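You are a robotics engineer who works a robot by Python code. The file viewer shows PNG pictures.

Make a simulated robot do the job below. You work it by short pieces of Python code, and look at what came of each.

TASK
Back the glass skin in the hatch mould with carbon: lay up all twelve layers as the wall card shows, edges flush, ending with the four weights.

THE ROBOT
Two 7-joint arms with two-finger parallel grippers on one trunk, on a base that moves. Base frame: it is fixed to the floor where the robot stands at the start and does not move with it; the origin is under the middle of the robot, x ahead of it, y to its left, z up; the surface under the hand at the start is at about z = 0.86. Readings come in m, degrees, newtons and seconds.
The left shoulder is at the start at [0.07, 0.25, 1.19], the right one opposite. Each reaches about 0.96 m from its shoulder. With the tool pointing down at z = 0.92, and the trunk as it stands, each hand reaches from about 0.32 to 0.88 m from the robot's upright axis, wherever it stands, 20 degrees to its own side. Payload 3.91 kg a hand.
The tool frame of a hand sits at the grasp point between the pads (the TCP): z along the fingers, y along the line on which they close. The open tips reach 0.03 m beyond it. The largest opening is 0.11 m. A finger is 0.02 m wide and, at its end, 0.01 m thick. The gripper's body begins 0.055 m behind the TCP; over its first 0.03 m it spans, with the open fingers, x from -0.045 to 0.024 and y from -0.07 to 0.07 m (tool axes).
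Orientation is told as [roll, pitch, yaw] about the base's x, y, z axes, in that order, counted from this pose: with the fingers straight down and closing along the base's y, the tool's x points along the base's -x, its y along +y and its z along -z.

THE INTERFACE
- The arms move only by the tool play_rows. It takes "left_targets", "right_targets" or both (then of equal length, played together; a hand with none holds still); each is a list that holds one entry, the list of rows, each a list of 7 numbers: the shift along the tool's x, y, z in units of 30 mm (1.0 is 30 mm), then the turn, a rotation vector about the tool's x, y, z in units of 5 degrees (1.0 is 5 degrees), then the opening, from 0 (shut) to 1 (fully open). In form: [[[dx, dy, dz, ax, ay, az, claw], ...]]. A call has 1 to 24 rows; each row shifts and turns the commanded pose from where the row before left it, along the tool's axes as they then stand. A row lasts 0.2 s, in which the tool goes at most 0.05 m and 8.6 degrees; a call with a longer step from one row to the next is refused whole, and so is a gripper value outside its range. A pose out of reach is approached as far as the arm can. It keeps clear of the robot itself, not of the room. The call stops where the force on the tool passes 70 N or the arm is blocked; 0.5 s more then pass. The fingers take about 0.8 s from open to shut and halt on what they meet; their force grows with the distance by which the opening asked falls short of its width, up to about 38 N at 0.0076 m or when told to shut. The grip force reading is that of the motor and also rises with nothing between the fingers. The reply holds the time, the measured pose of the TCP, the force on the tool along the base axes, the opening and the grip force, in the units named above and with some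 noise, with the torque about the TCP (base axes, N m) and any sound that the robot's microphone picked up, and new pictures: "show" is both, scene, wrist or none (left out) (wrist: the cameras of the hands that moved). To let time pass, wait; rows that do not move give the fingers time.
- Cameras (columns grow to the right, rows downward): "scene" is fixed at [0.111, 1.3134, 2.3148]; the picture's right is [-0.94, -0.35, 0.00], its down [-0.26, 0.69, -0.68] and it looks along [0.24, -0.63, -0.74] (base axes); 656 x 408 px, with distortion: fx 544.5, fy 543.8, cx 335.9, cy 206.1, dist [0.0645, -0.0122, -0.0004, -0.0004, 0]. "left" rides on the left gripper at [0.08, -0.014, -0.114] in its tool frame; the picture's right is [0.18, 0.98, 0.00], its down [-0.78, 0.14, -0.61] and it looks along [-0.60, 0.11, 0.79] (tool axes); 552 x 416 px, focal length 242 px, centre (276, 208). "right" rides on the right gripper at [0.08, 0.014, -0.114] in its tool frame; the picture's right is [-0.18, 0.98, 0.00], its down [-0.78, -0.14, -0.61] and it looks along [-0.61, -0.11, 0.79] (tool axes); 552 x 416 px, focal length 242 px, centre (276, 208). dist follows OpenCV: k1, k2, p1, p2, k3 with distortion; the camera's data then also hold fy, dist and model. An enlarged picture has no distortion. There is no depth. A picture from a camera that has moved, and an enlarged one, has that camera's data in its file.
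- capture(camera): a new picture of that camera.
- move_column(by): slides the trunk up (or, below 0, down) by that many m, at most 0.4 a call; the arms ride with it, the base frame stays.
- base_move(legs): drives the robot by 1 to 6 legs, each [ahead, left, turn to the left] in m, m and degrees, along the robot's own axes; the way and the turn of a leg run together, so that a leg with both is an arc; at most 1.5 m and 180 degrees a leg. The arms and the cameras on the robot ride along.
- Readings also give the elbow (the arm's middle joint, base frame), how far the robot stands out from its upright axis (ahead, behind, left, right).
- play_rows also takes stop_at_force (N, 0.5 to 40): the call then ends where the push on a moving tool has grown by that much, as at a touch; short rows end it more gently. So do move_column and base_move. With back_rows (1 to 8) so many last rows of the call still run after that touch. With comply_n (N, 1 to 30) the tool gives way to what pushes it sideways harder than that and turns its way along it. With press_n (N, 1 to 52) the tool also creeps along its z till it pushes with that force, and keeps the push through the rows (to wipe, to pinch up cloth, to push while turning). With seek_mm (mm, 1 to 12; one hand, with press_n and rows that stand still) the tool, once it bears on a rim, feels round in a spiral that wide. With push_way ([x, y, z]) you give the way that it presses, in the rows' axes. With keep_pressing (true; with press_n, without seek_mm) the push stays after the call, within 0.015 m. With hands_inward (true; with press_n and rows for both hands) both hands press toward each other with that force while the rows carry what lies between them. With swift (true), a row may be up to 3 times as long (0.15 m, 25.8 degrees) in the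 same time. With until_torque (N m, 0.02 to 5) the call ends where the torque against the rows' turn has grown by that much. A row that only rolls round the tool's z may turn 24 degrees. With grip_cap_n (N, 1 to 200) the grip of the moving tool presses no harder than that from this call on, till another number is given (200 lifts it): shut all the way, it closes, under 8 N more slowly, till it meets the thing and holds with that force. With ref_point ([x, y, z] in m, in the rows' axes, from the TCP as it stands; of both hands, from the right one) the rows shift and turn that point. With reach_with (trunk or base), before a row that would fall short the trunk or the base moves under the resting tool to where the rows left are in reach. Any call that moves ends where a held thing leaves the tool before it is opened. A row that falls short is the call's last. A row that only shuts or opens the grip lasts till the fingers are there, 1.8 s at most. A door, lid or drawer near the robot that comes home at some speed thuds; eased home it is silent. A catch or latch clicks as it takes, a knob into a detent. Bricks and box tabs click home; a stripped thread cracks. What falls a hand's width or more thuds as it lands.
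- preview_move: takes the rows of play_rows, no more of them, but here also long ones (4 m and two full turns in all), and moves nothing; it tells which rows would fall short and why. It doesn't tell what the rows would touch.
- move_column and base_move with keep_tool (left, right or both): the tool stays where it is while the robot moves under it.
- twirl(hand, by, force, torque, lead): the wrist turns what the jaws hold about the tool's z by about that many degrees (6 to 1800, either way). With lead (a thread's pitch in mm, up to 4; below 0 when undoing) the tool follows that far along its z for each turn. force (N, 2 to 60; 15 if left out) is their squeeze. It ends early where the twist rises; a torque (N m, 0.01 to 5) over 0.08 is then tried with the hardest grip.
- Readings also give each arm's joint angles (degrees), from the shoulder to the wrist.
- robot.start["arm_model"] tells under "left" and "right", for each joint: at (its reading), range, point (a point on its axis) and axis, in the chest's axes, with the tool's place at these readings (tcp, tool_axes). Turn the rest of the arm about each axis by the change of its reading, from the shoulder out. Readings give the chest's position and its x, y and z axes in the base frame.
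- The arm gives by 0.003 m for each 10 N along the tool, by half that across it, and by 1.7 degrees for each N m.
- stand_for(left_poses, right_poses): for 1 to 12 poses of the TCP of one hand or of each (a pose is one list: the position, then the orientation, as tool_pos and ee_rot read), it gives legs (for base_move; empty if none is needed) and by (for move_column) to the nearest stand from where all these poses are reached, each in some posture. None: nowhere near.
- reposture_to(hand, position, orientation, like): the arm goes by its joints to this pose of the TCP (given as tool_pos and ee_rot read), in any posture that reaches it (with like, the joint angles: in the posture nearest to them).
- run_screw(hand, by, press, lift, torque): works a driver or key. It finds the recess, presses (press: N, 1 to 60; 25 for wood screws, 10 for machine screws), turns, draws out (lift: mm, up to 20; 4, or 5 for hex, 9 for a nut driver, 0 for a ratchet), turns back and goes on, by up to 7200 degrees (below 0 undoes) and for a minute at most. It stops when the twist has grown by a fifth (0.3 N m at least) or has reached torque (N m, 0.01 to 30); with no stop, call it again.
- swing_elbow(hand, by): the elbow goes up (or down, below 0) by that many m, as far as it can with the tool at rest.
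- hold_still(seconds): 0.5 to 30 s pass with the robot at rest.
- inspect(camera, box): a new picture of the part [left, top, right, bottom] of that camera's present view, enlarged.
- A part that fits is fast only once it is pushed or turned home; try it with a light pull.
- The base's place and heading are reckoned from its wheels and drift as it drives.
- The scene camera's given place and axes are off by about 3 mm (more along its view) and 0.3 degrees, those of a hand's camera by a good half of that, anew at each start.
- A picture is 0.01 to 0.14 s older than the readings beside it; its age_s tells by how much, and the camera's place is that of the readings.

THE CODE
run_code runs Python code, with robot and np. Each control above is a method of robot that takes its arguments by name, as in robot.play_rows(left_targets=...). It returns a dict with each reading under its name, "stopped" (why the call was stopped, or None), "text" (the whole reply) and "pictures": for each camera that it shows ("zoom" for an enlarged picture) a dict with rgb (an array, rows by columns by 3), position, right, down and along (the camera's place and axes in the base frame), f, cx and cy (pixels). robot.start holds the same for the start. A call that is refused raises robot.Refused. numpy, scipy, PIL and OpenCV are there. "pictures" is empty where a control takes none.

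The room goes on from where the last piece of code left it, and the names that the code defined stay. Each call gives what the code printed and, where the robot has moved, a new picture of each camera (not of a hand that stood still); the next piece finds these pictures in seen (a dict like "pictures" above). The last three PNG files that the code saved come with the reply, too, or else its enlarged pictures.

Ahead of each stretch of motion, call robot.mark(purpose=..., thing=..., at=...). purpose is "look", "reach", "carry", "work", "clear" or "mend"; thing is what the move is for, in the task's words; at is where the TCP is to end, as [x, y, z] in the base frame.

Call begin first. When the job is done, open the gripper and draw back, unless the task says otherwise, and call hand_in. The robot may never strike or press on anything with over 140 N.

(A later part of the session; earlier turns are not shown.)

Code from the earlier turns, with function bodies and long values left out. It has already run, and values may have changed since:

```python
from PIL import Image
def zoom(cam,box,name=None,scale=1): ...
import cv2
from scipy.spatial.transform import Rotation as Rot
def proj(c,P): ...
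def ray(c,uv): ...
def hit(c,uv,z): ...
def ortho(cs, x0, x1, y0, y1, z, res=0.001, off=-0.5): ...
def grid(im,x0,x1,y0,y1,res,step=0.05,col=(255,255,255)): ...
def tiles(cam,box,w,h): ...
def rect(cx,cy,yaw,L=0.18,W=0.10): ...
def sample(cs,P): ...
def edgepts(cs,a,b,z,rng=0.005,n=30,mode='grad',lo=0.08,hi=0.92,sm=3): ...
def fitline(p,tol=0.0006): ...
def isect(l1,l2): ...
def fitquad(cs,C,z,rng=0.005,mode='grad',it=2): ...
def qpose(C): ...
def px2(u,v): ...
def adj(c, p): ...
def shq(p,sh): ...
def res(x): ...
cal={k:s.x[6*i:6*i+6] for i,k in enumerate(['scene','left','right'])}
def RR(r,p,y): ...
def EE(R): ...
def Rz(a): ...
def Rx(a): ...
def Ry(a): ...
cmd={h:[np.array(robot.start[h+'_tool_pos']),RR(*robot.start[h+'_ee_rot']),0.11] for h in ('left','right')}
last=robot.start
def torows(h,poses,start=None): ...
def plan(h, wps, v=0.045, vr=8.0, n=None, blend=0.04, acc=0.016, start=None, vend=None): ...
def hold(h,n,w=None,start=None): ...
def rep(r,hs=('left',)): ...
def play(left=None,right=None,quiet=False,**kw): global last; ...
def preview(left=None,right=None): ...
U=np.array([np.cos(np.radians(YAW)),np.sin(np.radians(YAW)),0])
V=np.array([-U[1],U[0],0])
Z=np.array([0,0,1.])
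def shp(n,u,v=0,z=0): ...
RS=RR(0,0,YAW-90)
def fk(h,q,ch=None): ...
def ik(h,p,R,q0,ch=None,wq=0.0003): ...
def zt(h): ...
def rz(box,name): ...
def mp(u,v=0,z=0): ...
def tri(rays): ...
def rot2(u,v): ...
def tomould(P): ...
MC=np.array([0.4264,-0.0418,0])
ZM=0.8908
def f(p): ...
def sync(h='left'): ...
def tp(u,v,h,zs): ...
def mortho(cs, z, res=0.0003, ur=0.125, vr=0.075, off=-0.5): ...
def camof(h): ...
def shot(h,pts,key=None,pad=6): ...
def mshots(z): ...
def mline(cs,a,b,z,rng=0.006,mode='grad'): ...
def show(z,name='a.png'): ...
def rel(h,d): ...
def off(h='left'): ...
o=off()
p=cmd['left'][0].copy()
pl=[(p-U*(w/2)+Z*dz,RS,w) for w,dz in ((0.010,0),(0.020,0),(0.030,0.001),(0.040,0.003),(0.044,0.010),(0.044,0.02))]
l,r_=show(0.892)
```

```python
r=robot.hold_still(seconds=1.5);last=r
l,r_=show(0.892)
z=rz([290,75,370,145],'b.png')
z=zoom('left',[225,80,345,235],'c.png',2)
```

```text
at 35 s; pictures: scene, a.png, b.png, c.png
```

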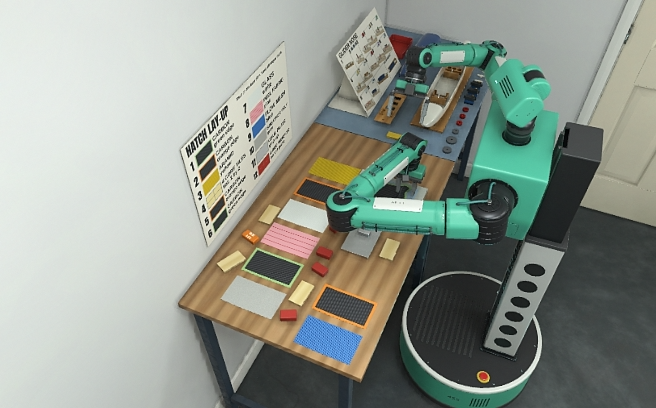

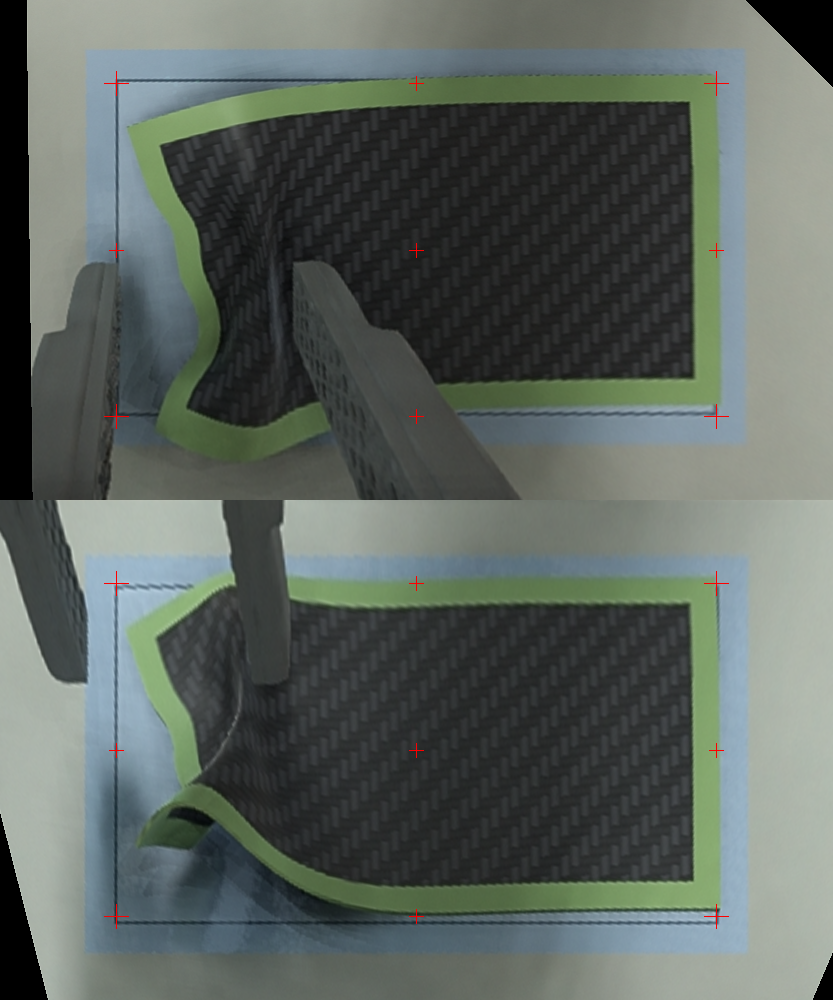

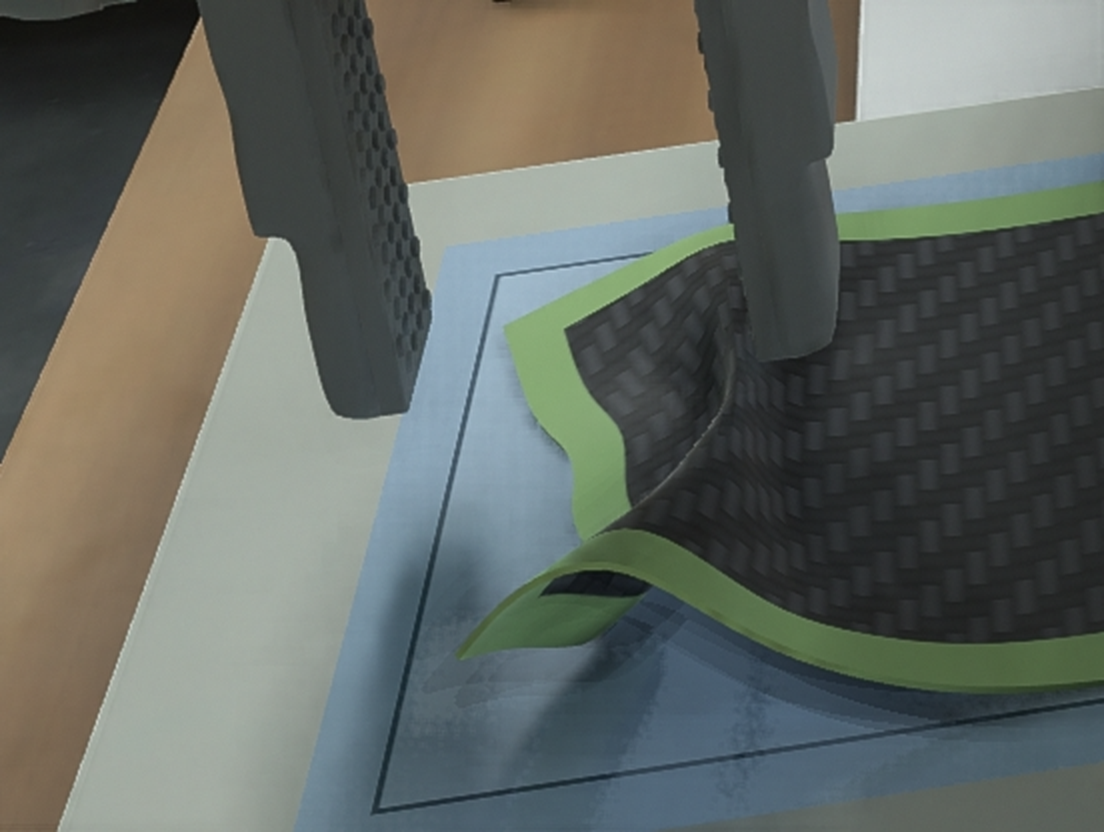

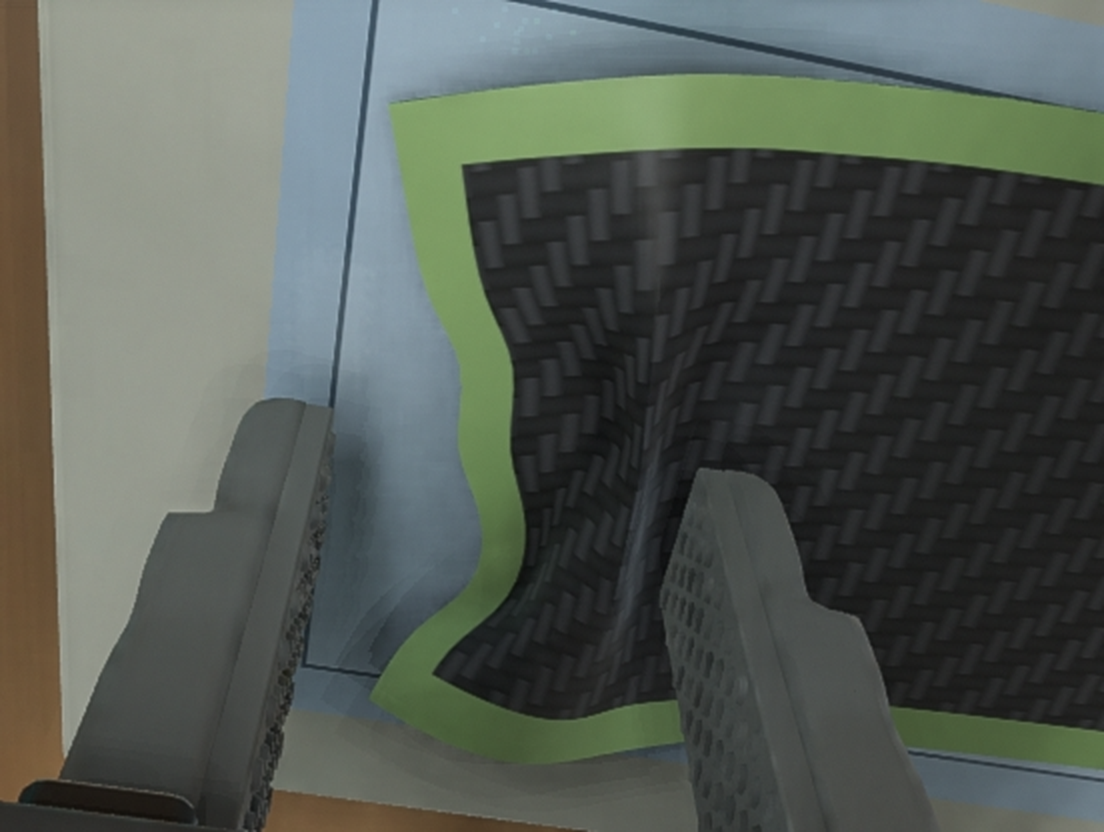

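```python
robot.mark(purpose='work',thing='carbon, green edge (layer 1): smooth the fold flat',at=tp(-0.055,0.002,0.001,ZM).tolist())
o=off()
pl=plan('left',[(tp(-0.0445,0.001,0.022,ZM)+o,RS,0.035),(tp(-0.0445,0.001,0.005,ZM)+o,RS,0.035)],v=0.012,acc=0.008,blend=0.006)
r=play(left=pl)
o=off()
def touch(dz=0.010,f=2.5,n=6):
    o=off();p,R,w=cmd['left']
    r=play(left=[(p-Z*dz*(i+1)/n,R,w) for i in range(n)],stop_at_force=f)
    if r['stopped']:
        cmd['left'][0]=np.array([p[0],p[1],r['left_tool_pos'][2]+o[2]])
    return r
r=touch()
print(tomould(np.array(last['left_tool_pos'])))
l,r_=show(0.892)
z=rz([290,75,370,145],'b.png')
```

```text
left t 36.0 pos [ 0.3813 -0.0387  0.9253] err [-2.5  2.  -1.3] rot [-0.1, -0.1, -93.6] F [-0.3, 0.6, 0.3] T [0.04, 0.02, 0.0] w 0.0356 g 0.1 stop None
   ["left joints allow a turn about the tool's z of: [180.0, -170.0]"]
left t 37.4 pos [ 0.3819 -0.0391  0.9225] err [-1.9  1.6  5.9] rot [-0.1, -0.1, -93.5] F [0.2, 0.1, 0.2] T [0.01, 0.03, 0.03] w 0.0356 g 0.1 stop stopped in row 4 (left hand): the force on the tool changed by as much as was asked; the commanded pose now lies on the row's line, as far along as the tool got
   ["left joints allow a turn about the tool's z of: [180.0, -170.0]", "stopped in row 4 (left hand): the force on the tool changed by as much as was asked; the commanded pose now lies on the row's line, as far along as the tool got"]
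[-0.0446  0.      0.9225]
at 37 s; pictures: scene, left, a.png, b.png
```

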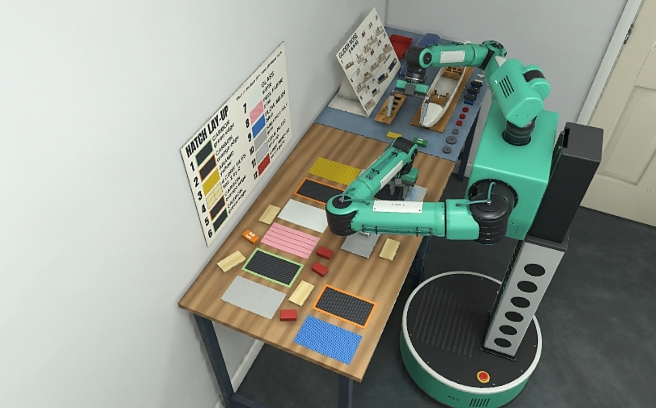

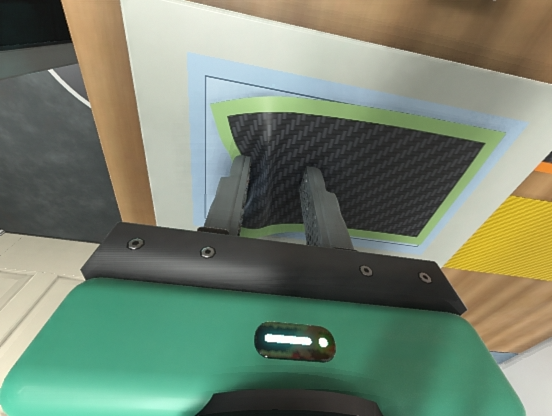

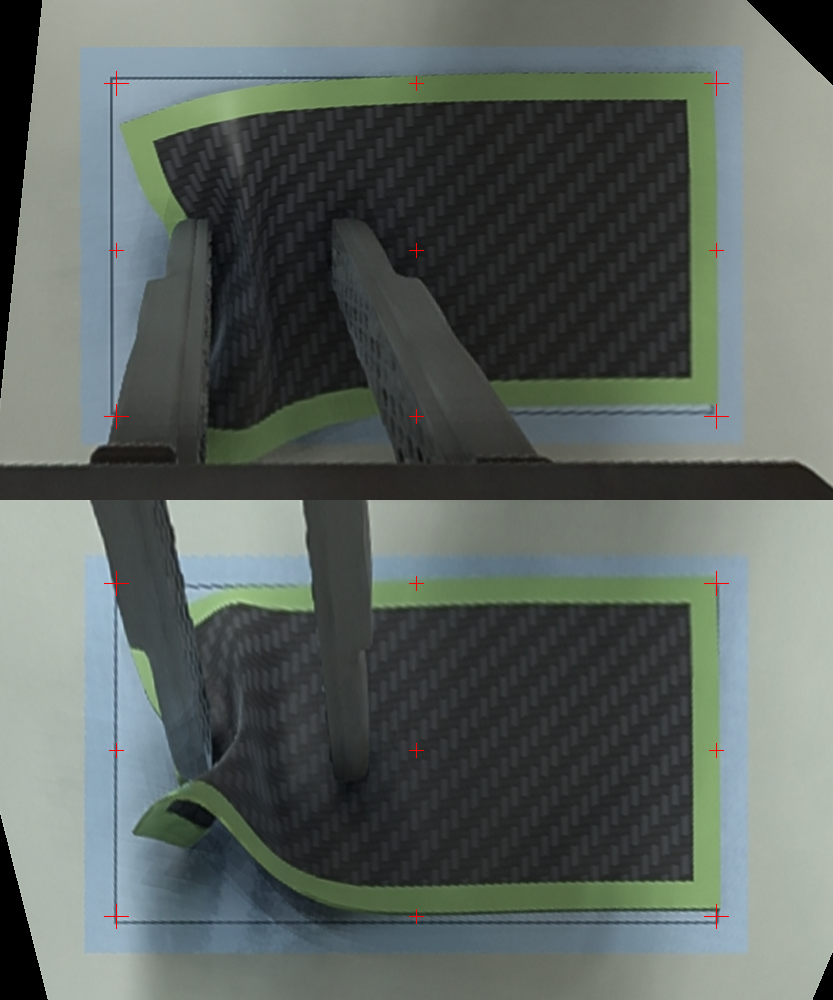

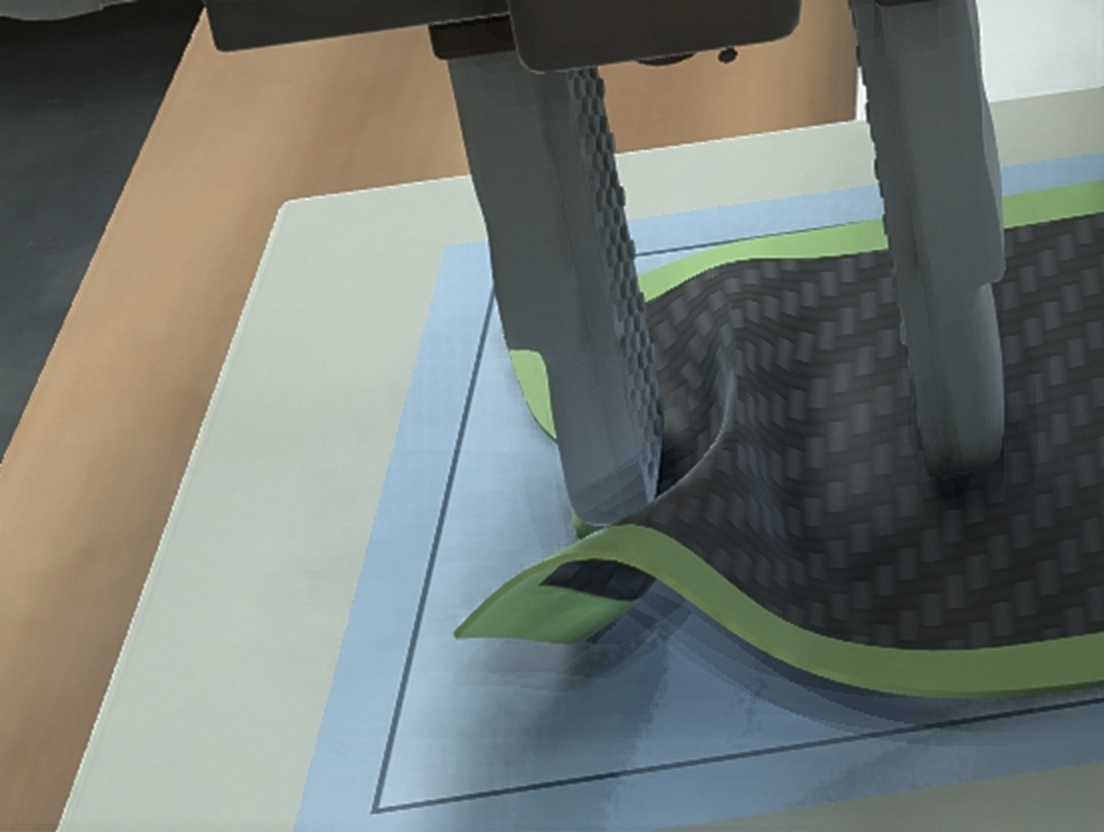

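```python
def pplay(pl,**kw):
    # press call: keep xy of the commanded pose, take z from the reading
    r=play(left=pl,**kw)
    p=pl[-1][0].copy();p[2]=r['left_tool_pos'][2]+zoff-0.0003*max(0,r['left_ft_force'][2]);cmd['left'][0]=p
    return r
zoff=off()[2]
p=cmd['left'][0].copy()
pl=[(p,RS,0.035)]*2+[(p-U*s,RS,w) for s,w in ((0.0002,0.039),(0.0015,0.043),(0.0035,0.047),(0.0055,0.051),(0.0075,0.055),(0.0095,0.059),(0.0100,0.059))]
r=pplay(pl,press_n=3)
print(tomould(np.array(last['left_tool_pos'])))
l,r_=show(0.892)
z=rz([290,75,370,145],'b.png')
```

```text
left t 39.4 pos [ 0.3717 -0.0385  0.9212] err [-2.1  1.6 -2.6] rot [0.1, 0.1, -93.4] F [2.1, -0.1, 3.3] T [0.01, -0.11, 0.03] w 0.0592 g 0.6 stop None
   ["left joints allow a turn about the tool's z of: [180.0, -160.0]"]
[-0.0548  0.      0.9212]
at 39 s; pictures: scene, left, a.png, b.png
```

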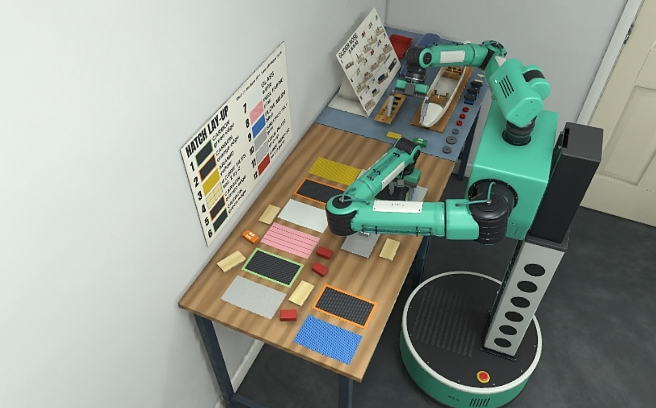

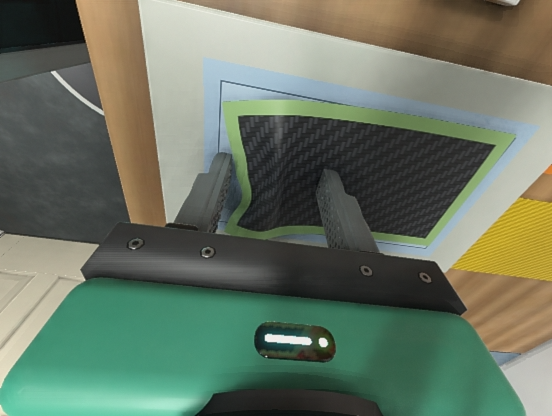

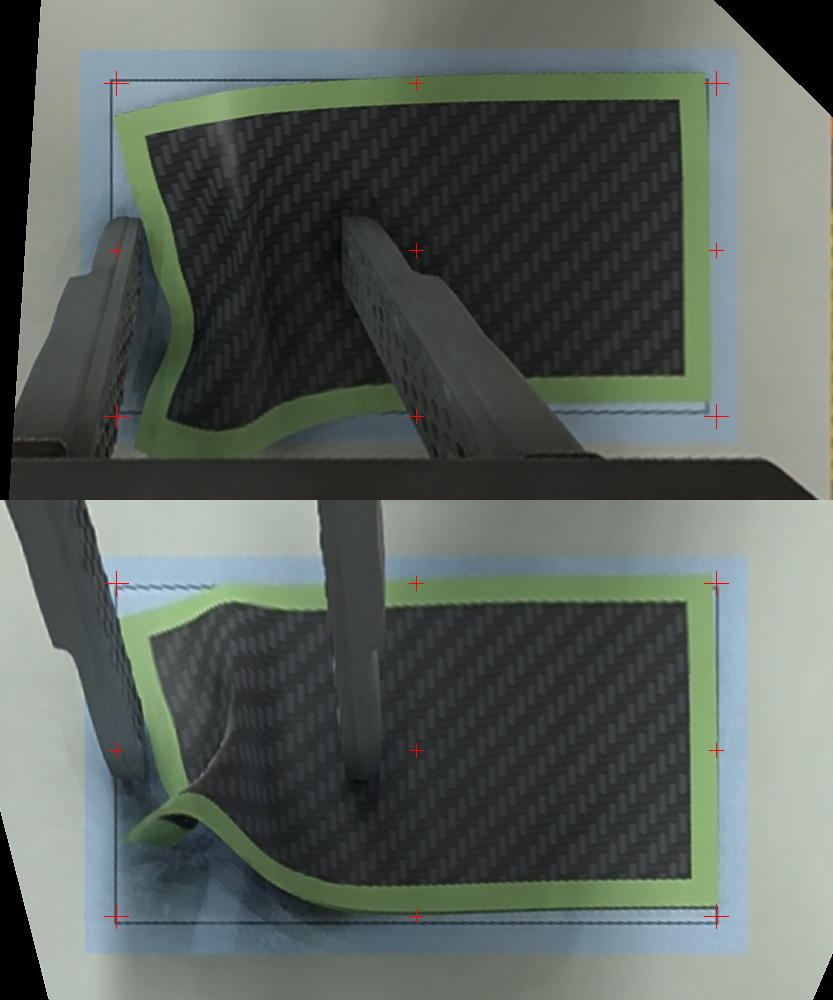

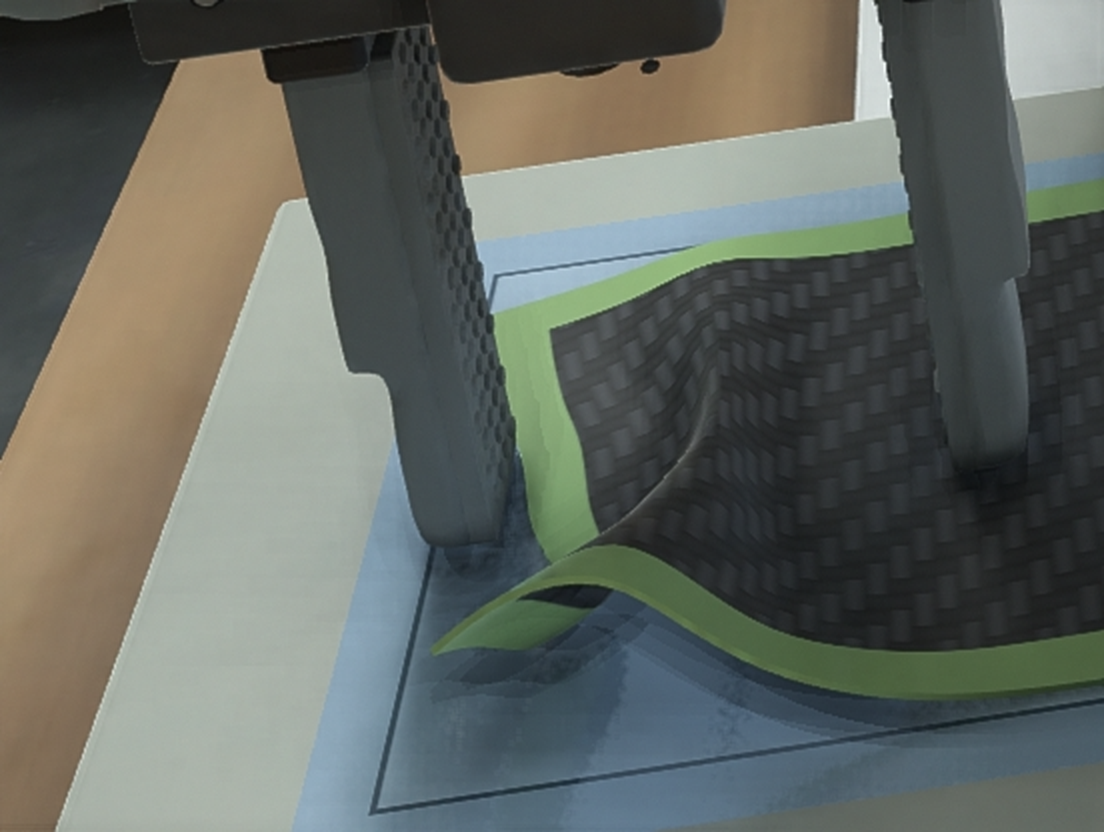

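```python
robot.mark(purpose='mend',thing='carbon, green edge (layer 1): smooth the fold flat',at=tp(-0.058,-0.008,0.001,ZM).tolist())
o=off();o[2]=zoff
pl=plan('left',[(tp(-0.053,-0.002,0.024,ZM)+o,RS,0.059),(tp(-0.019,-0.008,0.024,ZM)+o,RS,0.008),(tp(-0.019,-0.008,0.004,ZM)+o,RS,0.006)],v=0.012,acc=0.008,blend=0.008)
r=play(left=pl)
r=touch(0.007,n=4)
print(tomould(np.array(last['left_tool_pos'])))
p=cmd['left'][0].copy()
ws=np.arange(0.013,0.0841,0.007)
pl=[(p,RS,0.006)]+[(p-U*((w-0.006)/2-0.0008),RS,w) for w in ws]
pl.append((p-U*((ws[-1]-0.006)/2),RS,ws[-1]))
r=pplay(pl,press_n=2)
print(tomould(np.array(last['left_tool_pos'])))
l,r_=show(0.892)
z=rz([290,75,370,145],'b.png')
```

```text
left t 41.4 pos [ 0.4072 -0.0493  0.925 ] err [-1.9  1.  -1.1] rot [-0.2, 0.2, -93.5] F [-0.1, -0.1, -0.2] T [0.01, -0.05, -0.03] w 0.0074 g 0.0 stop None
   ["left joints allow a turn about the tool's z of: [180.0, -170.0]"]
left t 42.8 pos [ 0.4068 -0.048   0.9211] err [-2.3  2.3  2. ] rot [-0.3, 0.0, -93.4] F [-0.9, 0.3, 0.1] T [-0.03, -0.02, -0.01] w 0.0059 g 0.1 stop stopped in row 4 (left hand): the force on the tool changed by as much as was asked; the commanded pose now lies on the row's line, as far along as the tool got
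   ["left joints allow a turn about the tool's z of: [180.0, -170.0]", "stopped in row 4 (left hand): the force on the tool changed by as much as was asked; the commanded pose now lies on the row's line, as far along as the tool got"]
[-0.0192 -0.0074  0.9211]
left t 45.8 pos [ 0.369  -0.0455  0.9212] err [-1.6  2.5 -1. ] rot [0.0, 0.3, -93.4] F [1.3, 1.1, 0.5] T [-0.02, -0.03, 0.01] w 0.0835 g 0.0 stop None
   ["left joints allow a turn about the tool's z of: [180.0, -160.0]"]
[-0.0571 -0.0071  0.9212]
at 46 s; pictures: scene, left, a.png, b.png
```

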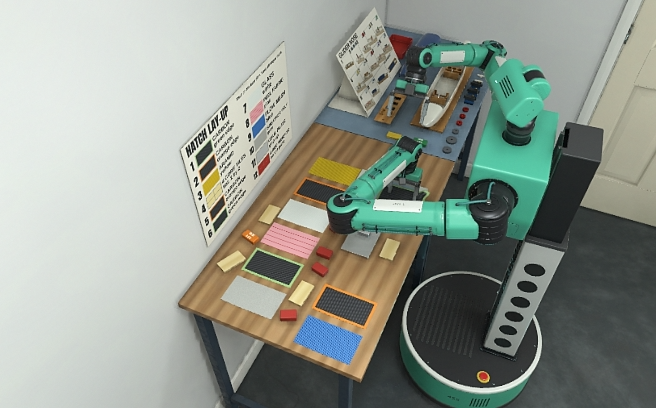

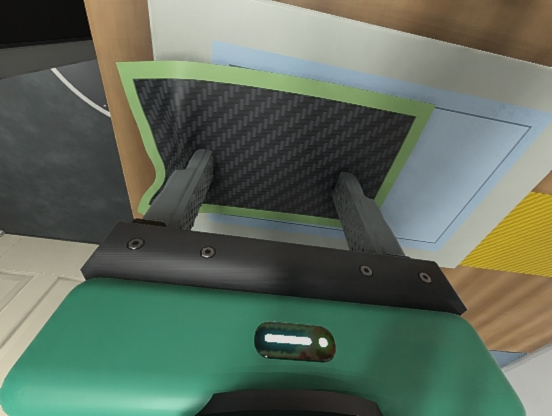

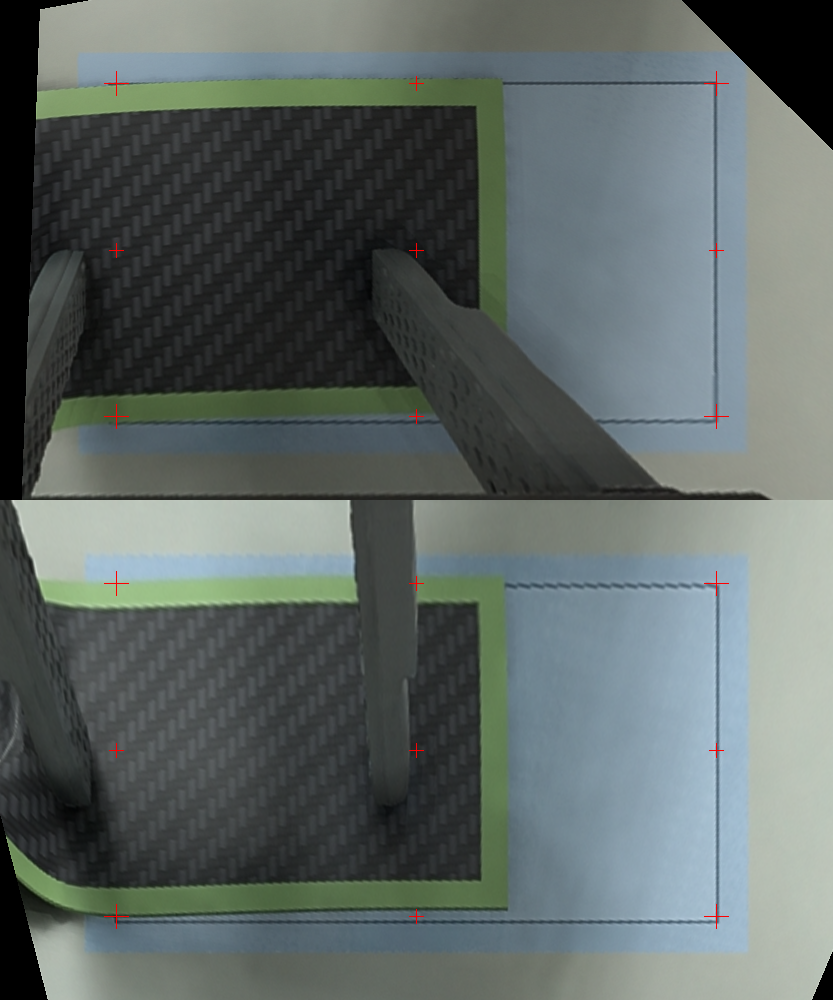

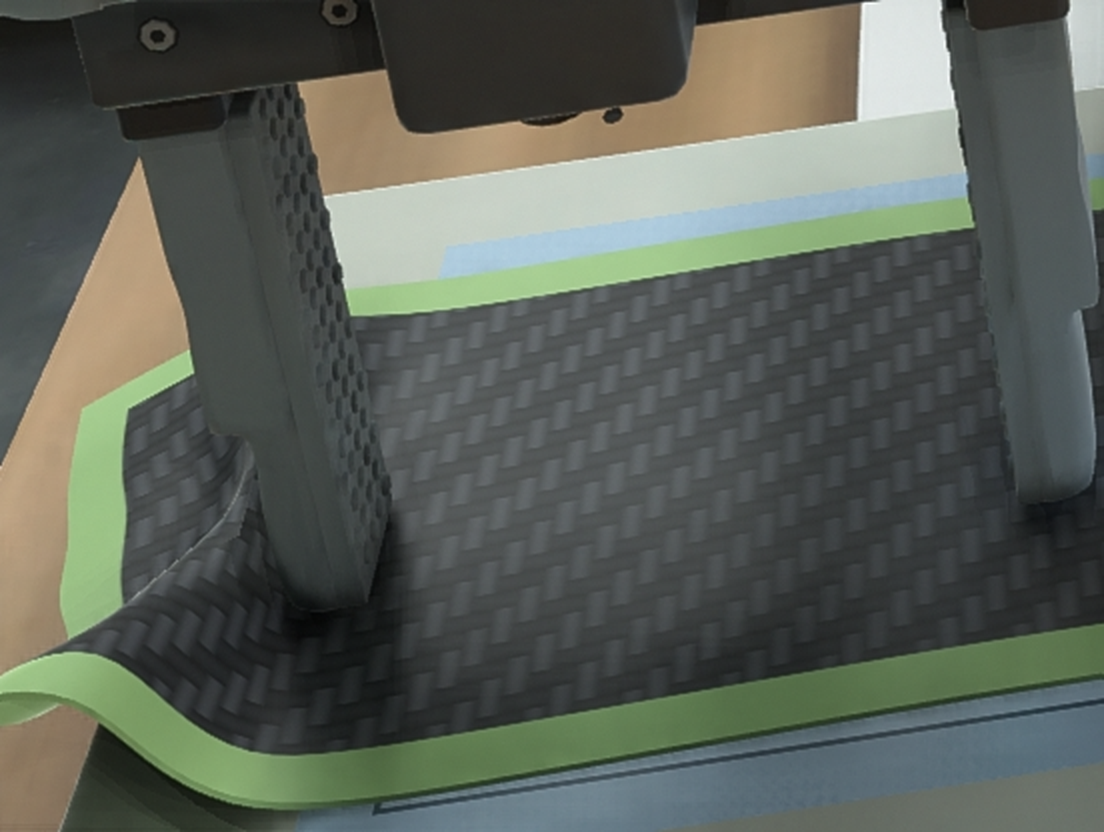

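```python
z=rz([325,60,405,140],'a.png')
z=zoom('left',[90,45,270,235],'b.png',2)
z=zoom('scene',[385,180,440,225],'c.png',2)
```

```text
at 46 s; pictures: a.png, b.png, c.png
```

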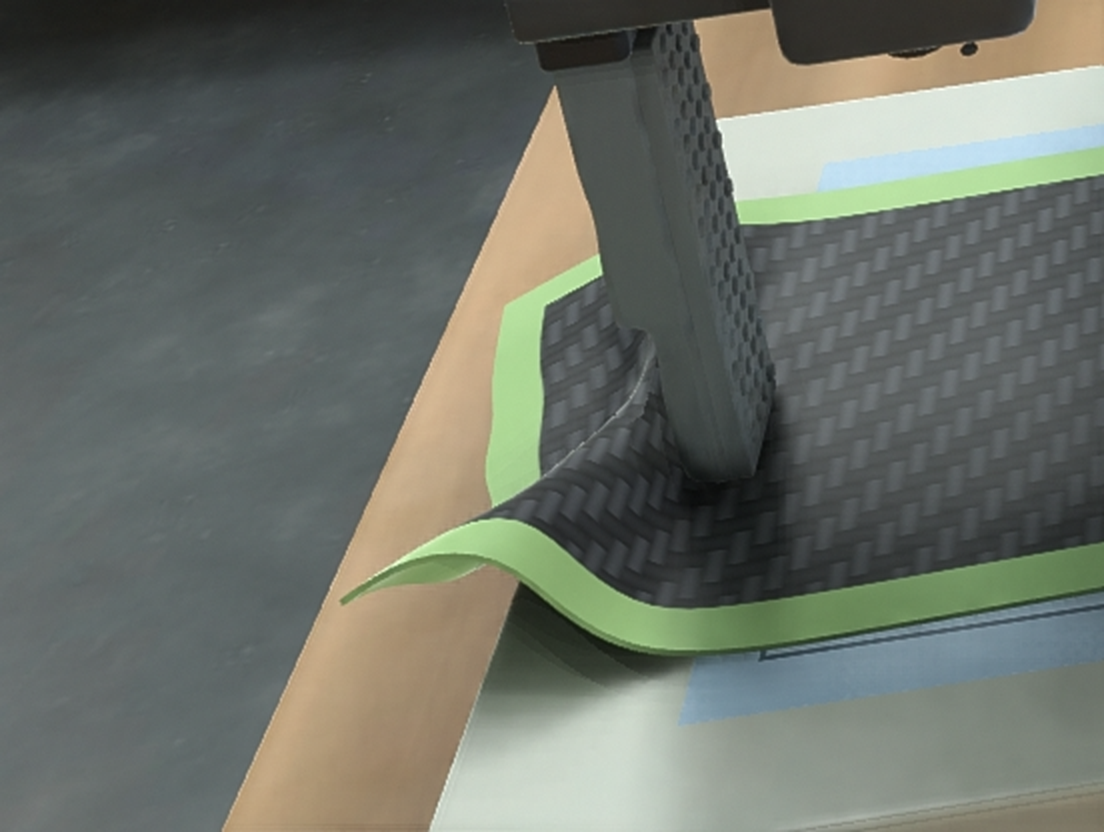

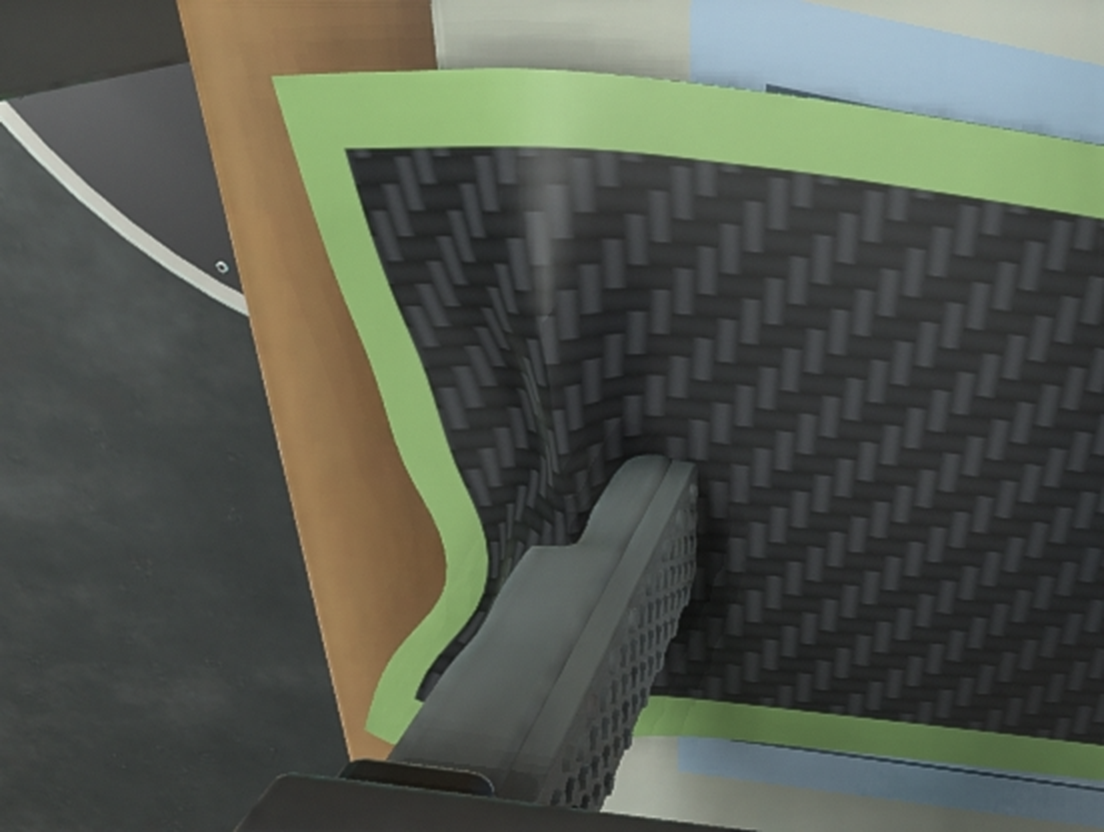

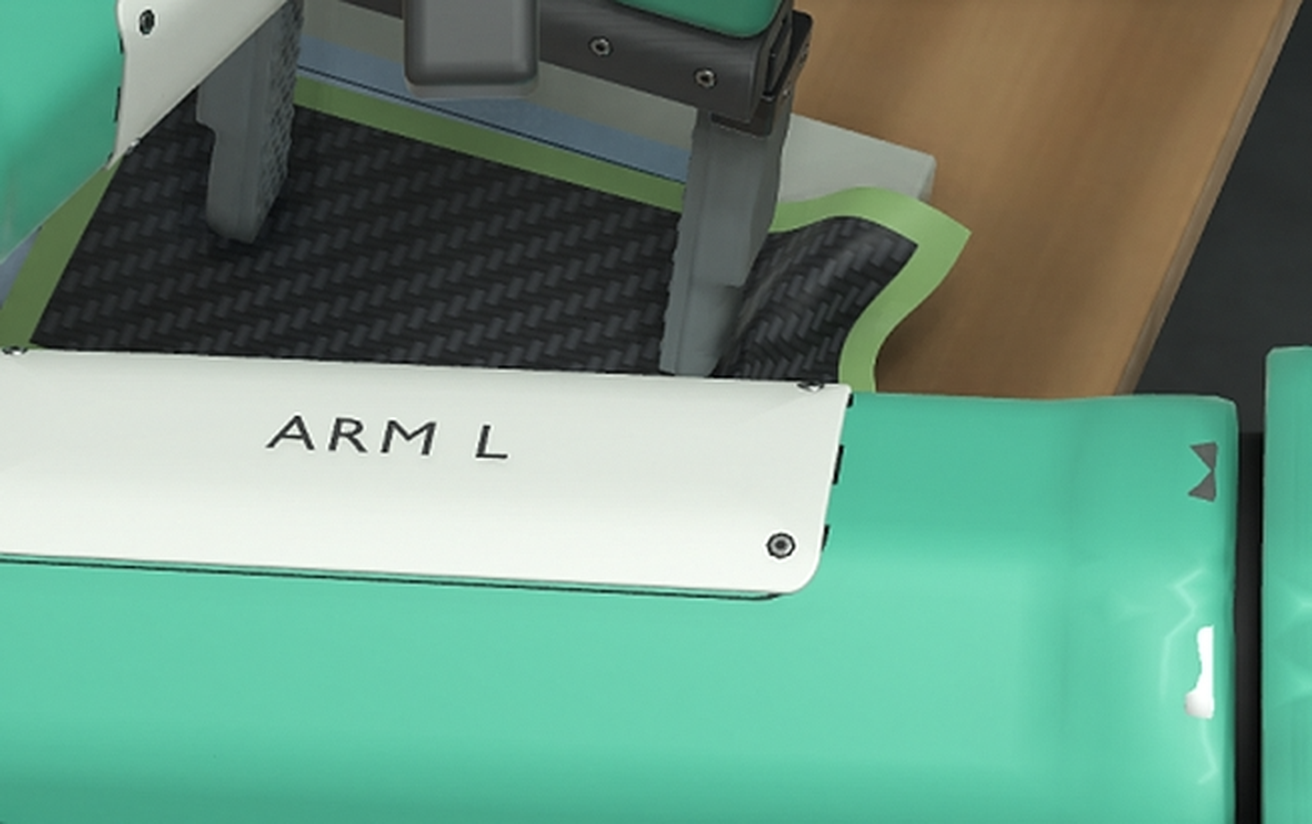

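```python
robot.mark(purpose='mend',thing='carbon, green edge (layer 1): slide back to the line',at=tp(0.005,-0.009,0.001,ZM).tolist())
def tiltv(a): return Rot.from_rotvec(V*np.radians(a)).as_matrix()   # + lowers the +u finger
p,R,w=cmd['left'];p=p.copy()
Rt=tiltv(0.5)@RS
pl=[(p,Rt,w)]*2+plan('left',[(p+U*0.060-V*0.0015,Rt,w)],v=0.008,acc=0.003,start=(p,Rt,w))
r=pplay(pl,press_n=4)
print(tomould(np.array(last['left_tool_pos'])))
l,r_=show(0.892)
z=rz([290,75,370,145],'b.png')
```

```text
left t 48.5 pos [ 0.4263 -0.0503  0.9217] err [-4.1  2.7 -0.7] rot [-0.4, 0.1, -93.4] F [-3.3, 0.5, 4.6] T [0.02, -0.13, 0.03] w 0.0829 g 0.0 stop None
   ["left joints allow a turn about the tool's z of: [170.0, -170.0]"]
[ 0.0004 -0.0085  0.9217]
at 49 s; pictures: scene, left, a.png, b.png
```

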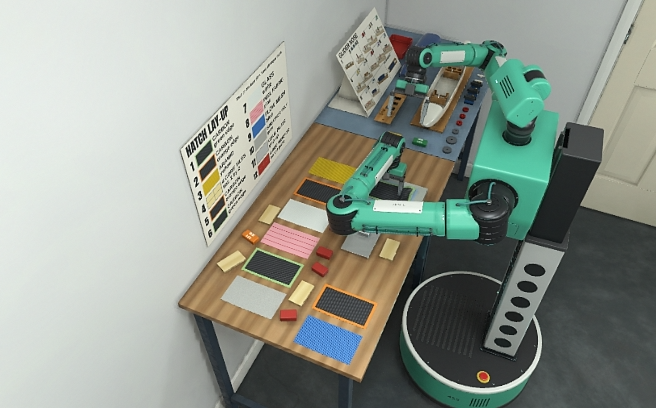

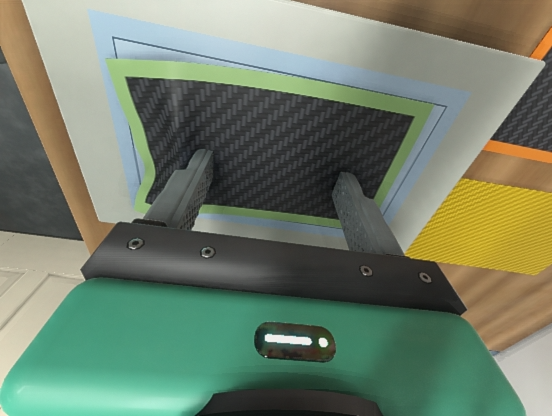

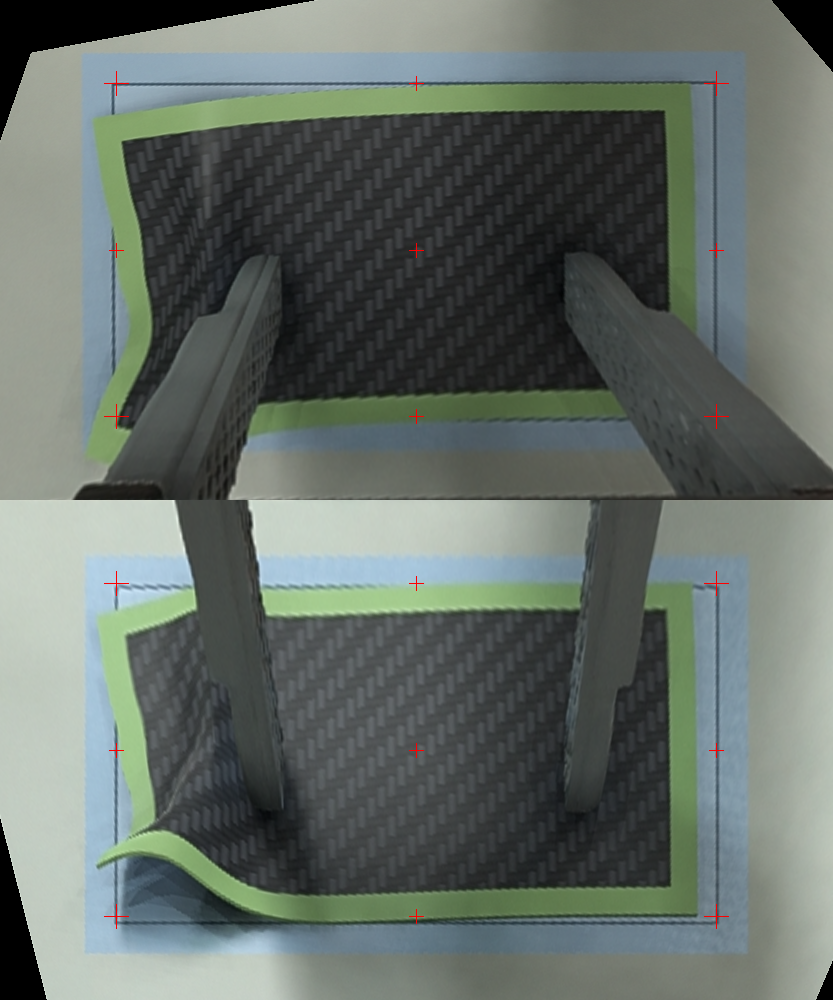

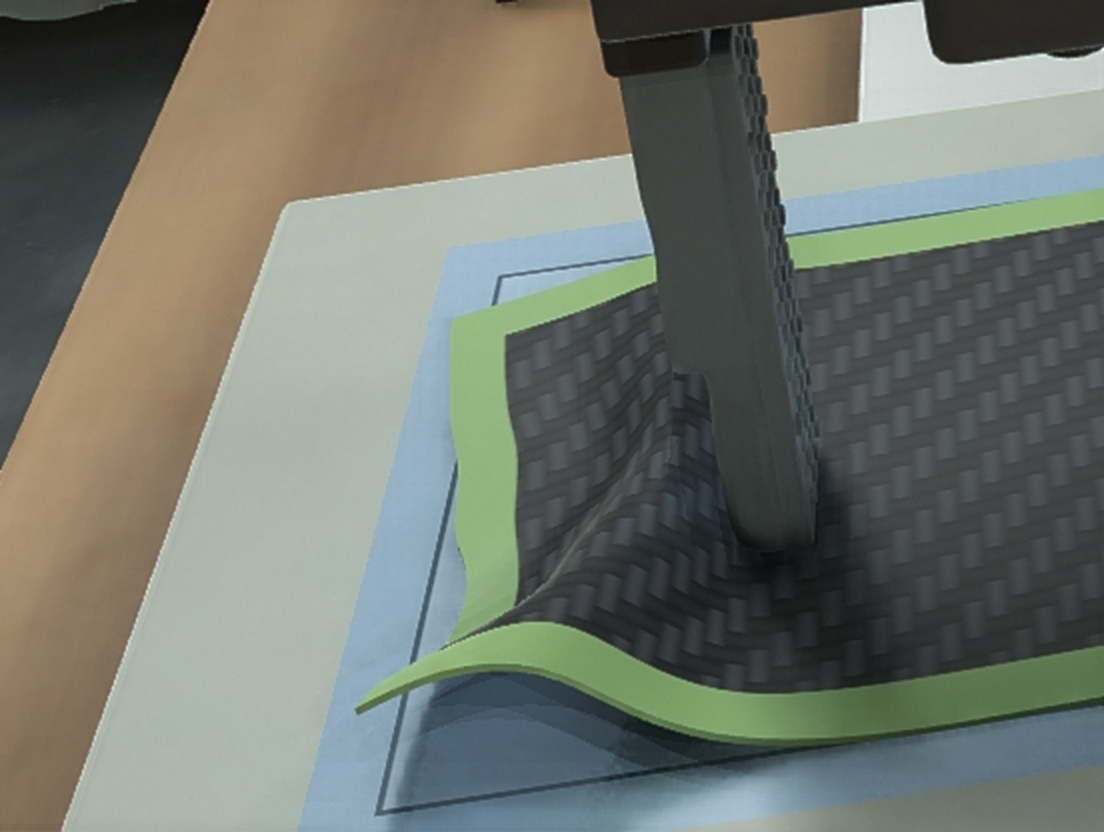

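```python
p,R,w=cmd['left'];p=p.copy()
pl=[(p+U*s+V*0.0003,R,w) for s in (0.002,0.0045,0.0063)]
r=pplay(pl,press_n=4)
robot.mark(purpose='mend',thing='carbon, green edge (layer 1): press the crease flat',at=tp(-0.056,-0.012,0.001,ZM).tolist())
o=np.array([0.002,-0.002,zoff])
p=cmd['left'][0].copy()
pl=plan('left',[(p+Z*0.028,RS,w),(tp(-0.054,-0.012,0.028,ZM)+o,RS,0.006)],v=0.02,acc=0.006,blend=0.012)
r=play(left=pl)
print(tomould(np.array(last['left_tool_pos'])))
l,r_=show(0.892)
z=rz([290,75,370,145],'b.png')
z=zoom('left',[200,70,380,235],'c.png',2)
```

```text
left t 49.4 pos [ 0.4346 -0.0517  0.9214] err [-2.1  1.4 -0.2] rot [-0.4, 0.1, -93.3] F [-2.0, 0.2, 3.6] T [0.03, -0.07, -0.04] w 0.083 g 0.1 stop None
   ["left joints allow a turn about the tool's z of: [170.0, -170.0]"]
left t 51.6 pos [ 0.371  -0.0515  0.9493] err [-2.8  1.1 -0.8] rot [0.0, 0.2, -93.3] F [0.6, -0.6, -1.2] T [0.0, 0.01, -0.02] w 0.005 g 0.1 stop None
   ["left joints allow a turn about the tool's z of: [180.0, -160.0]"]
[-0.0547 -0.013   0.9493]
at 52 s; pictures: scene, left, a.png, b.png, c.png
```

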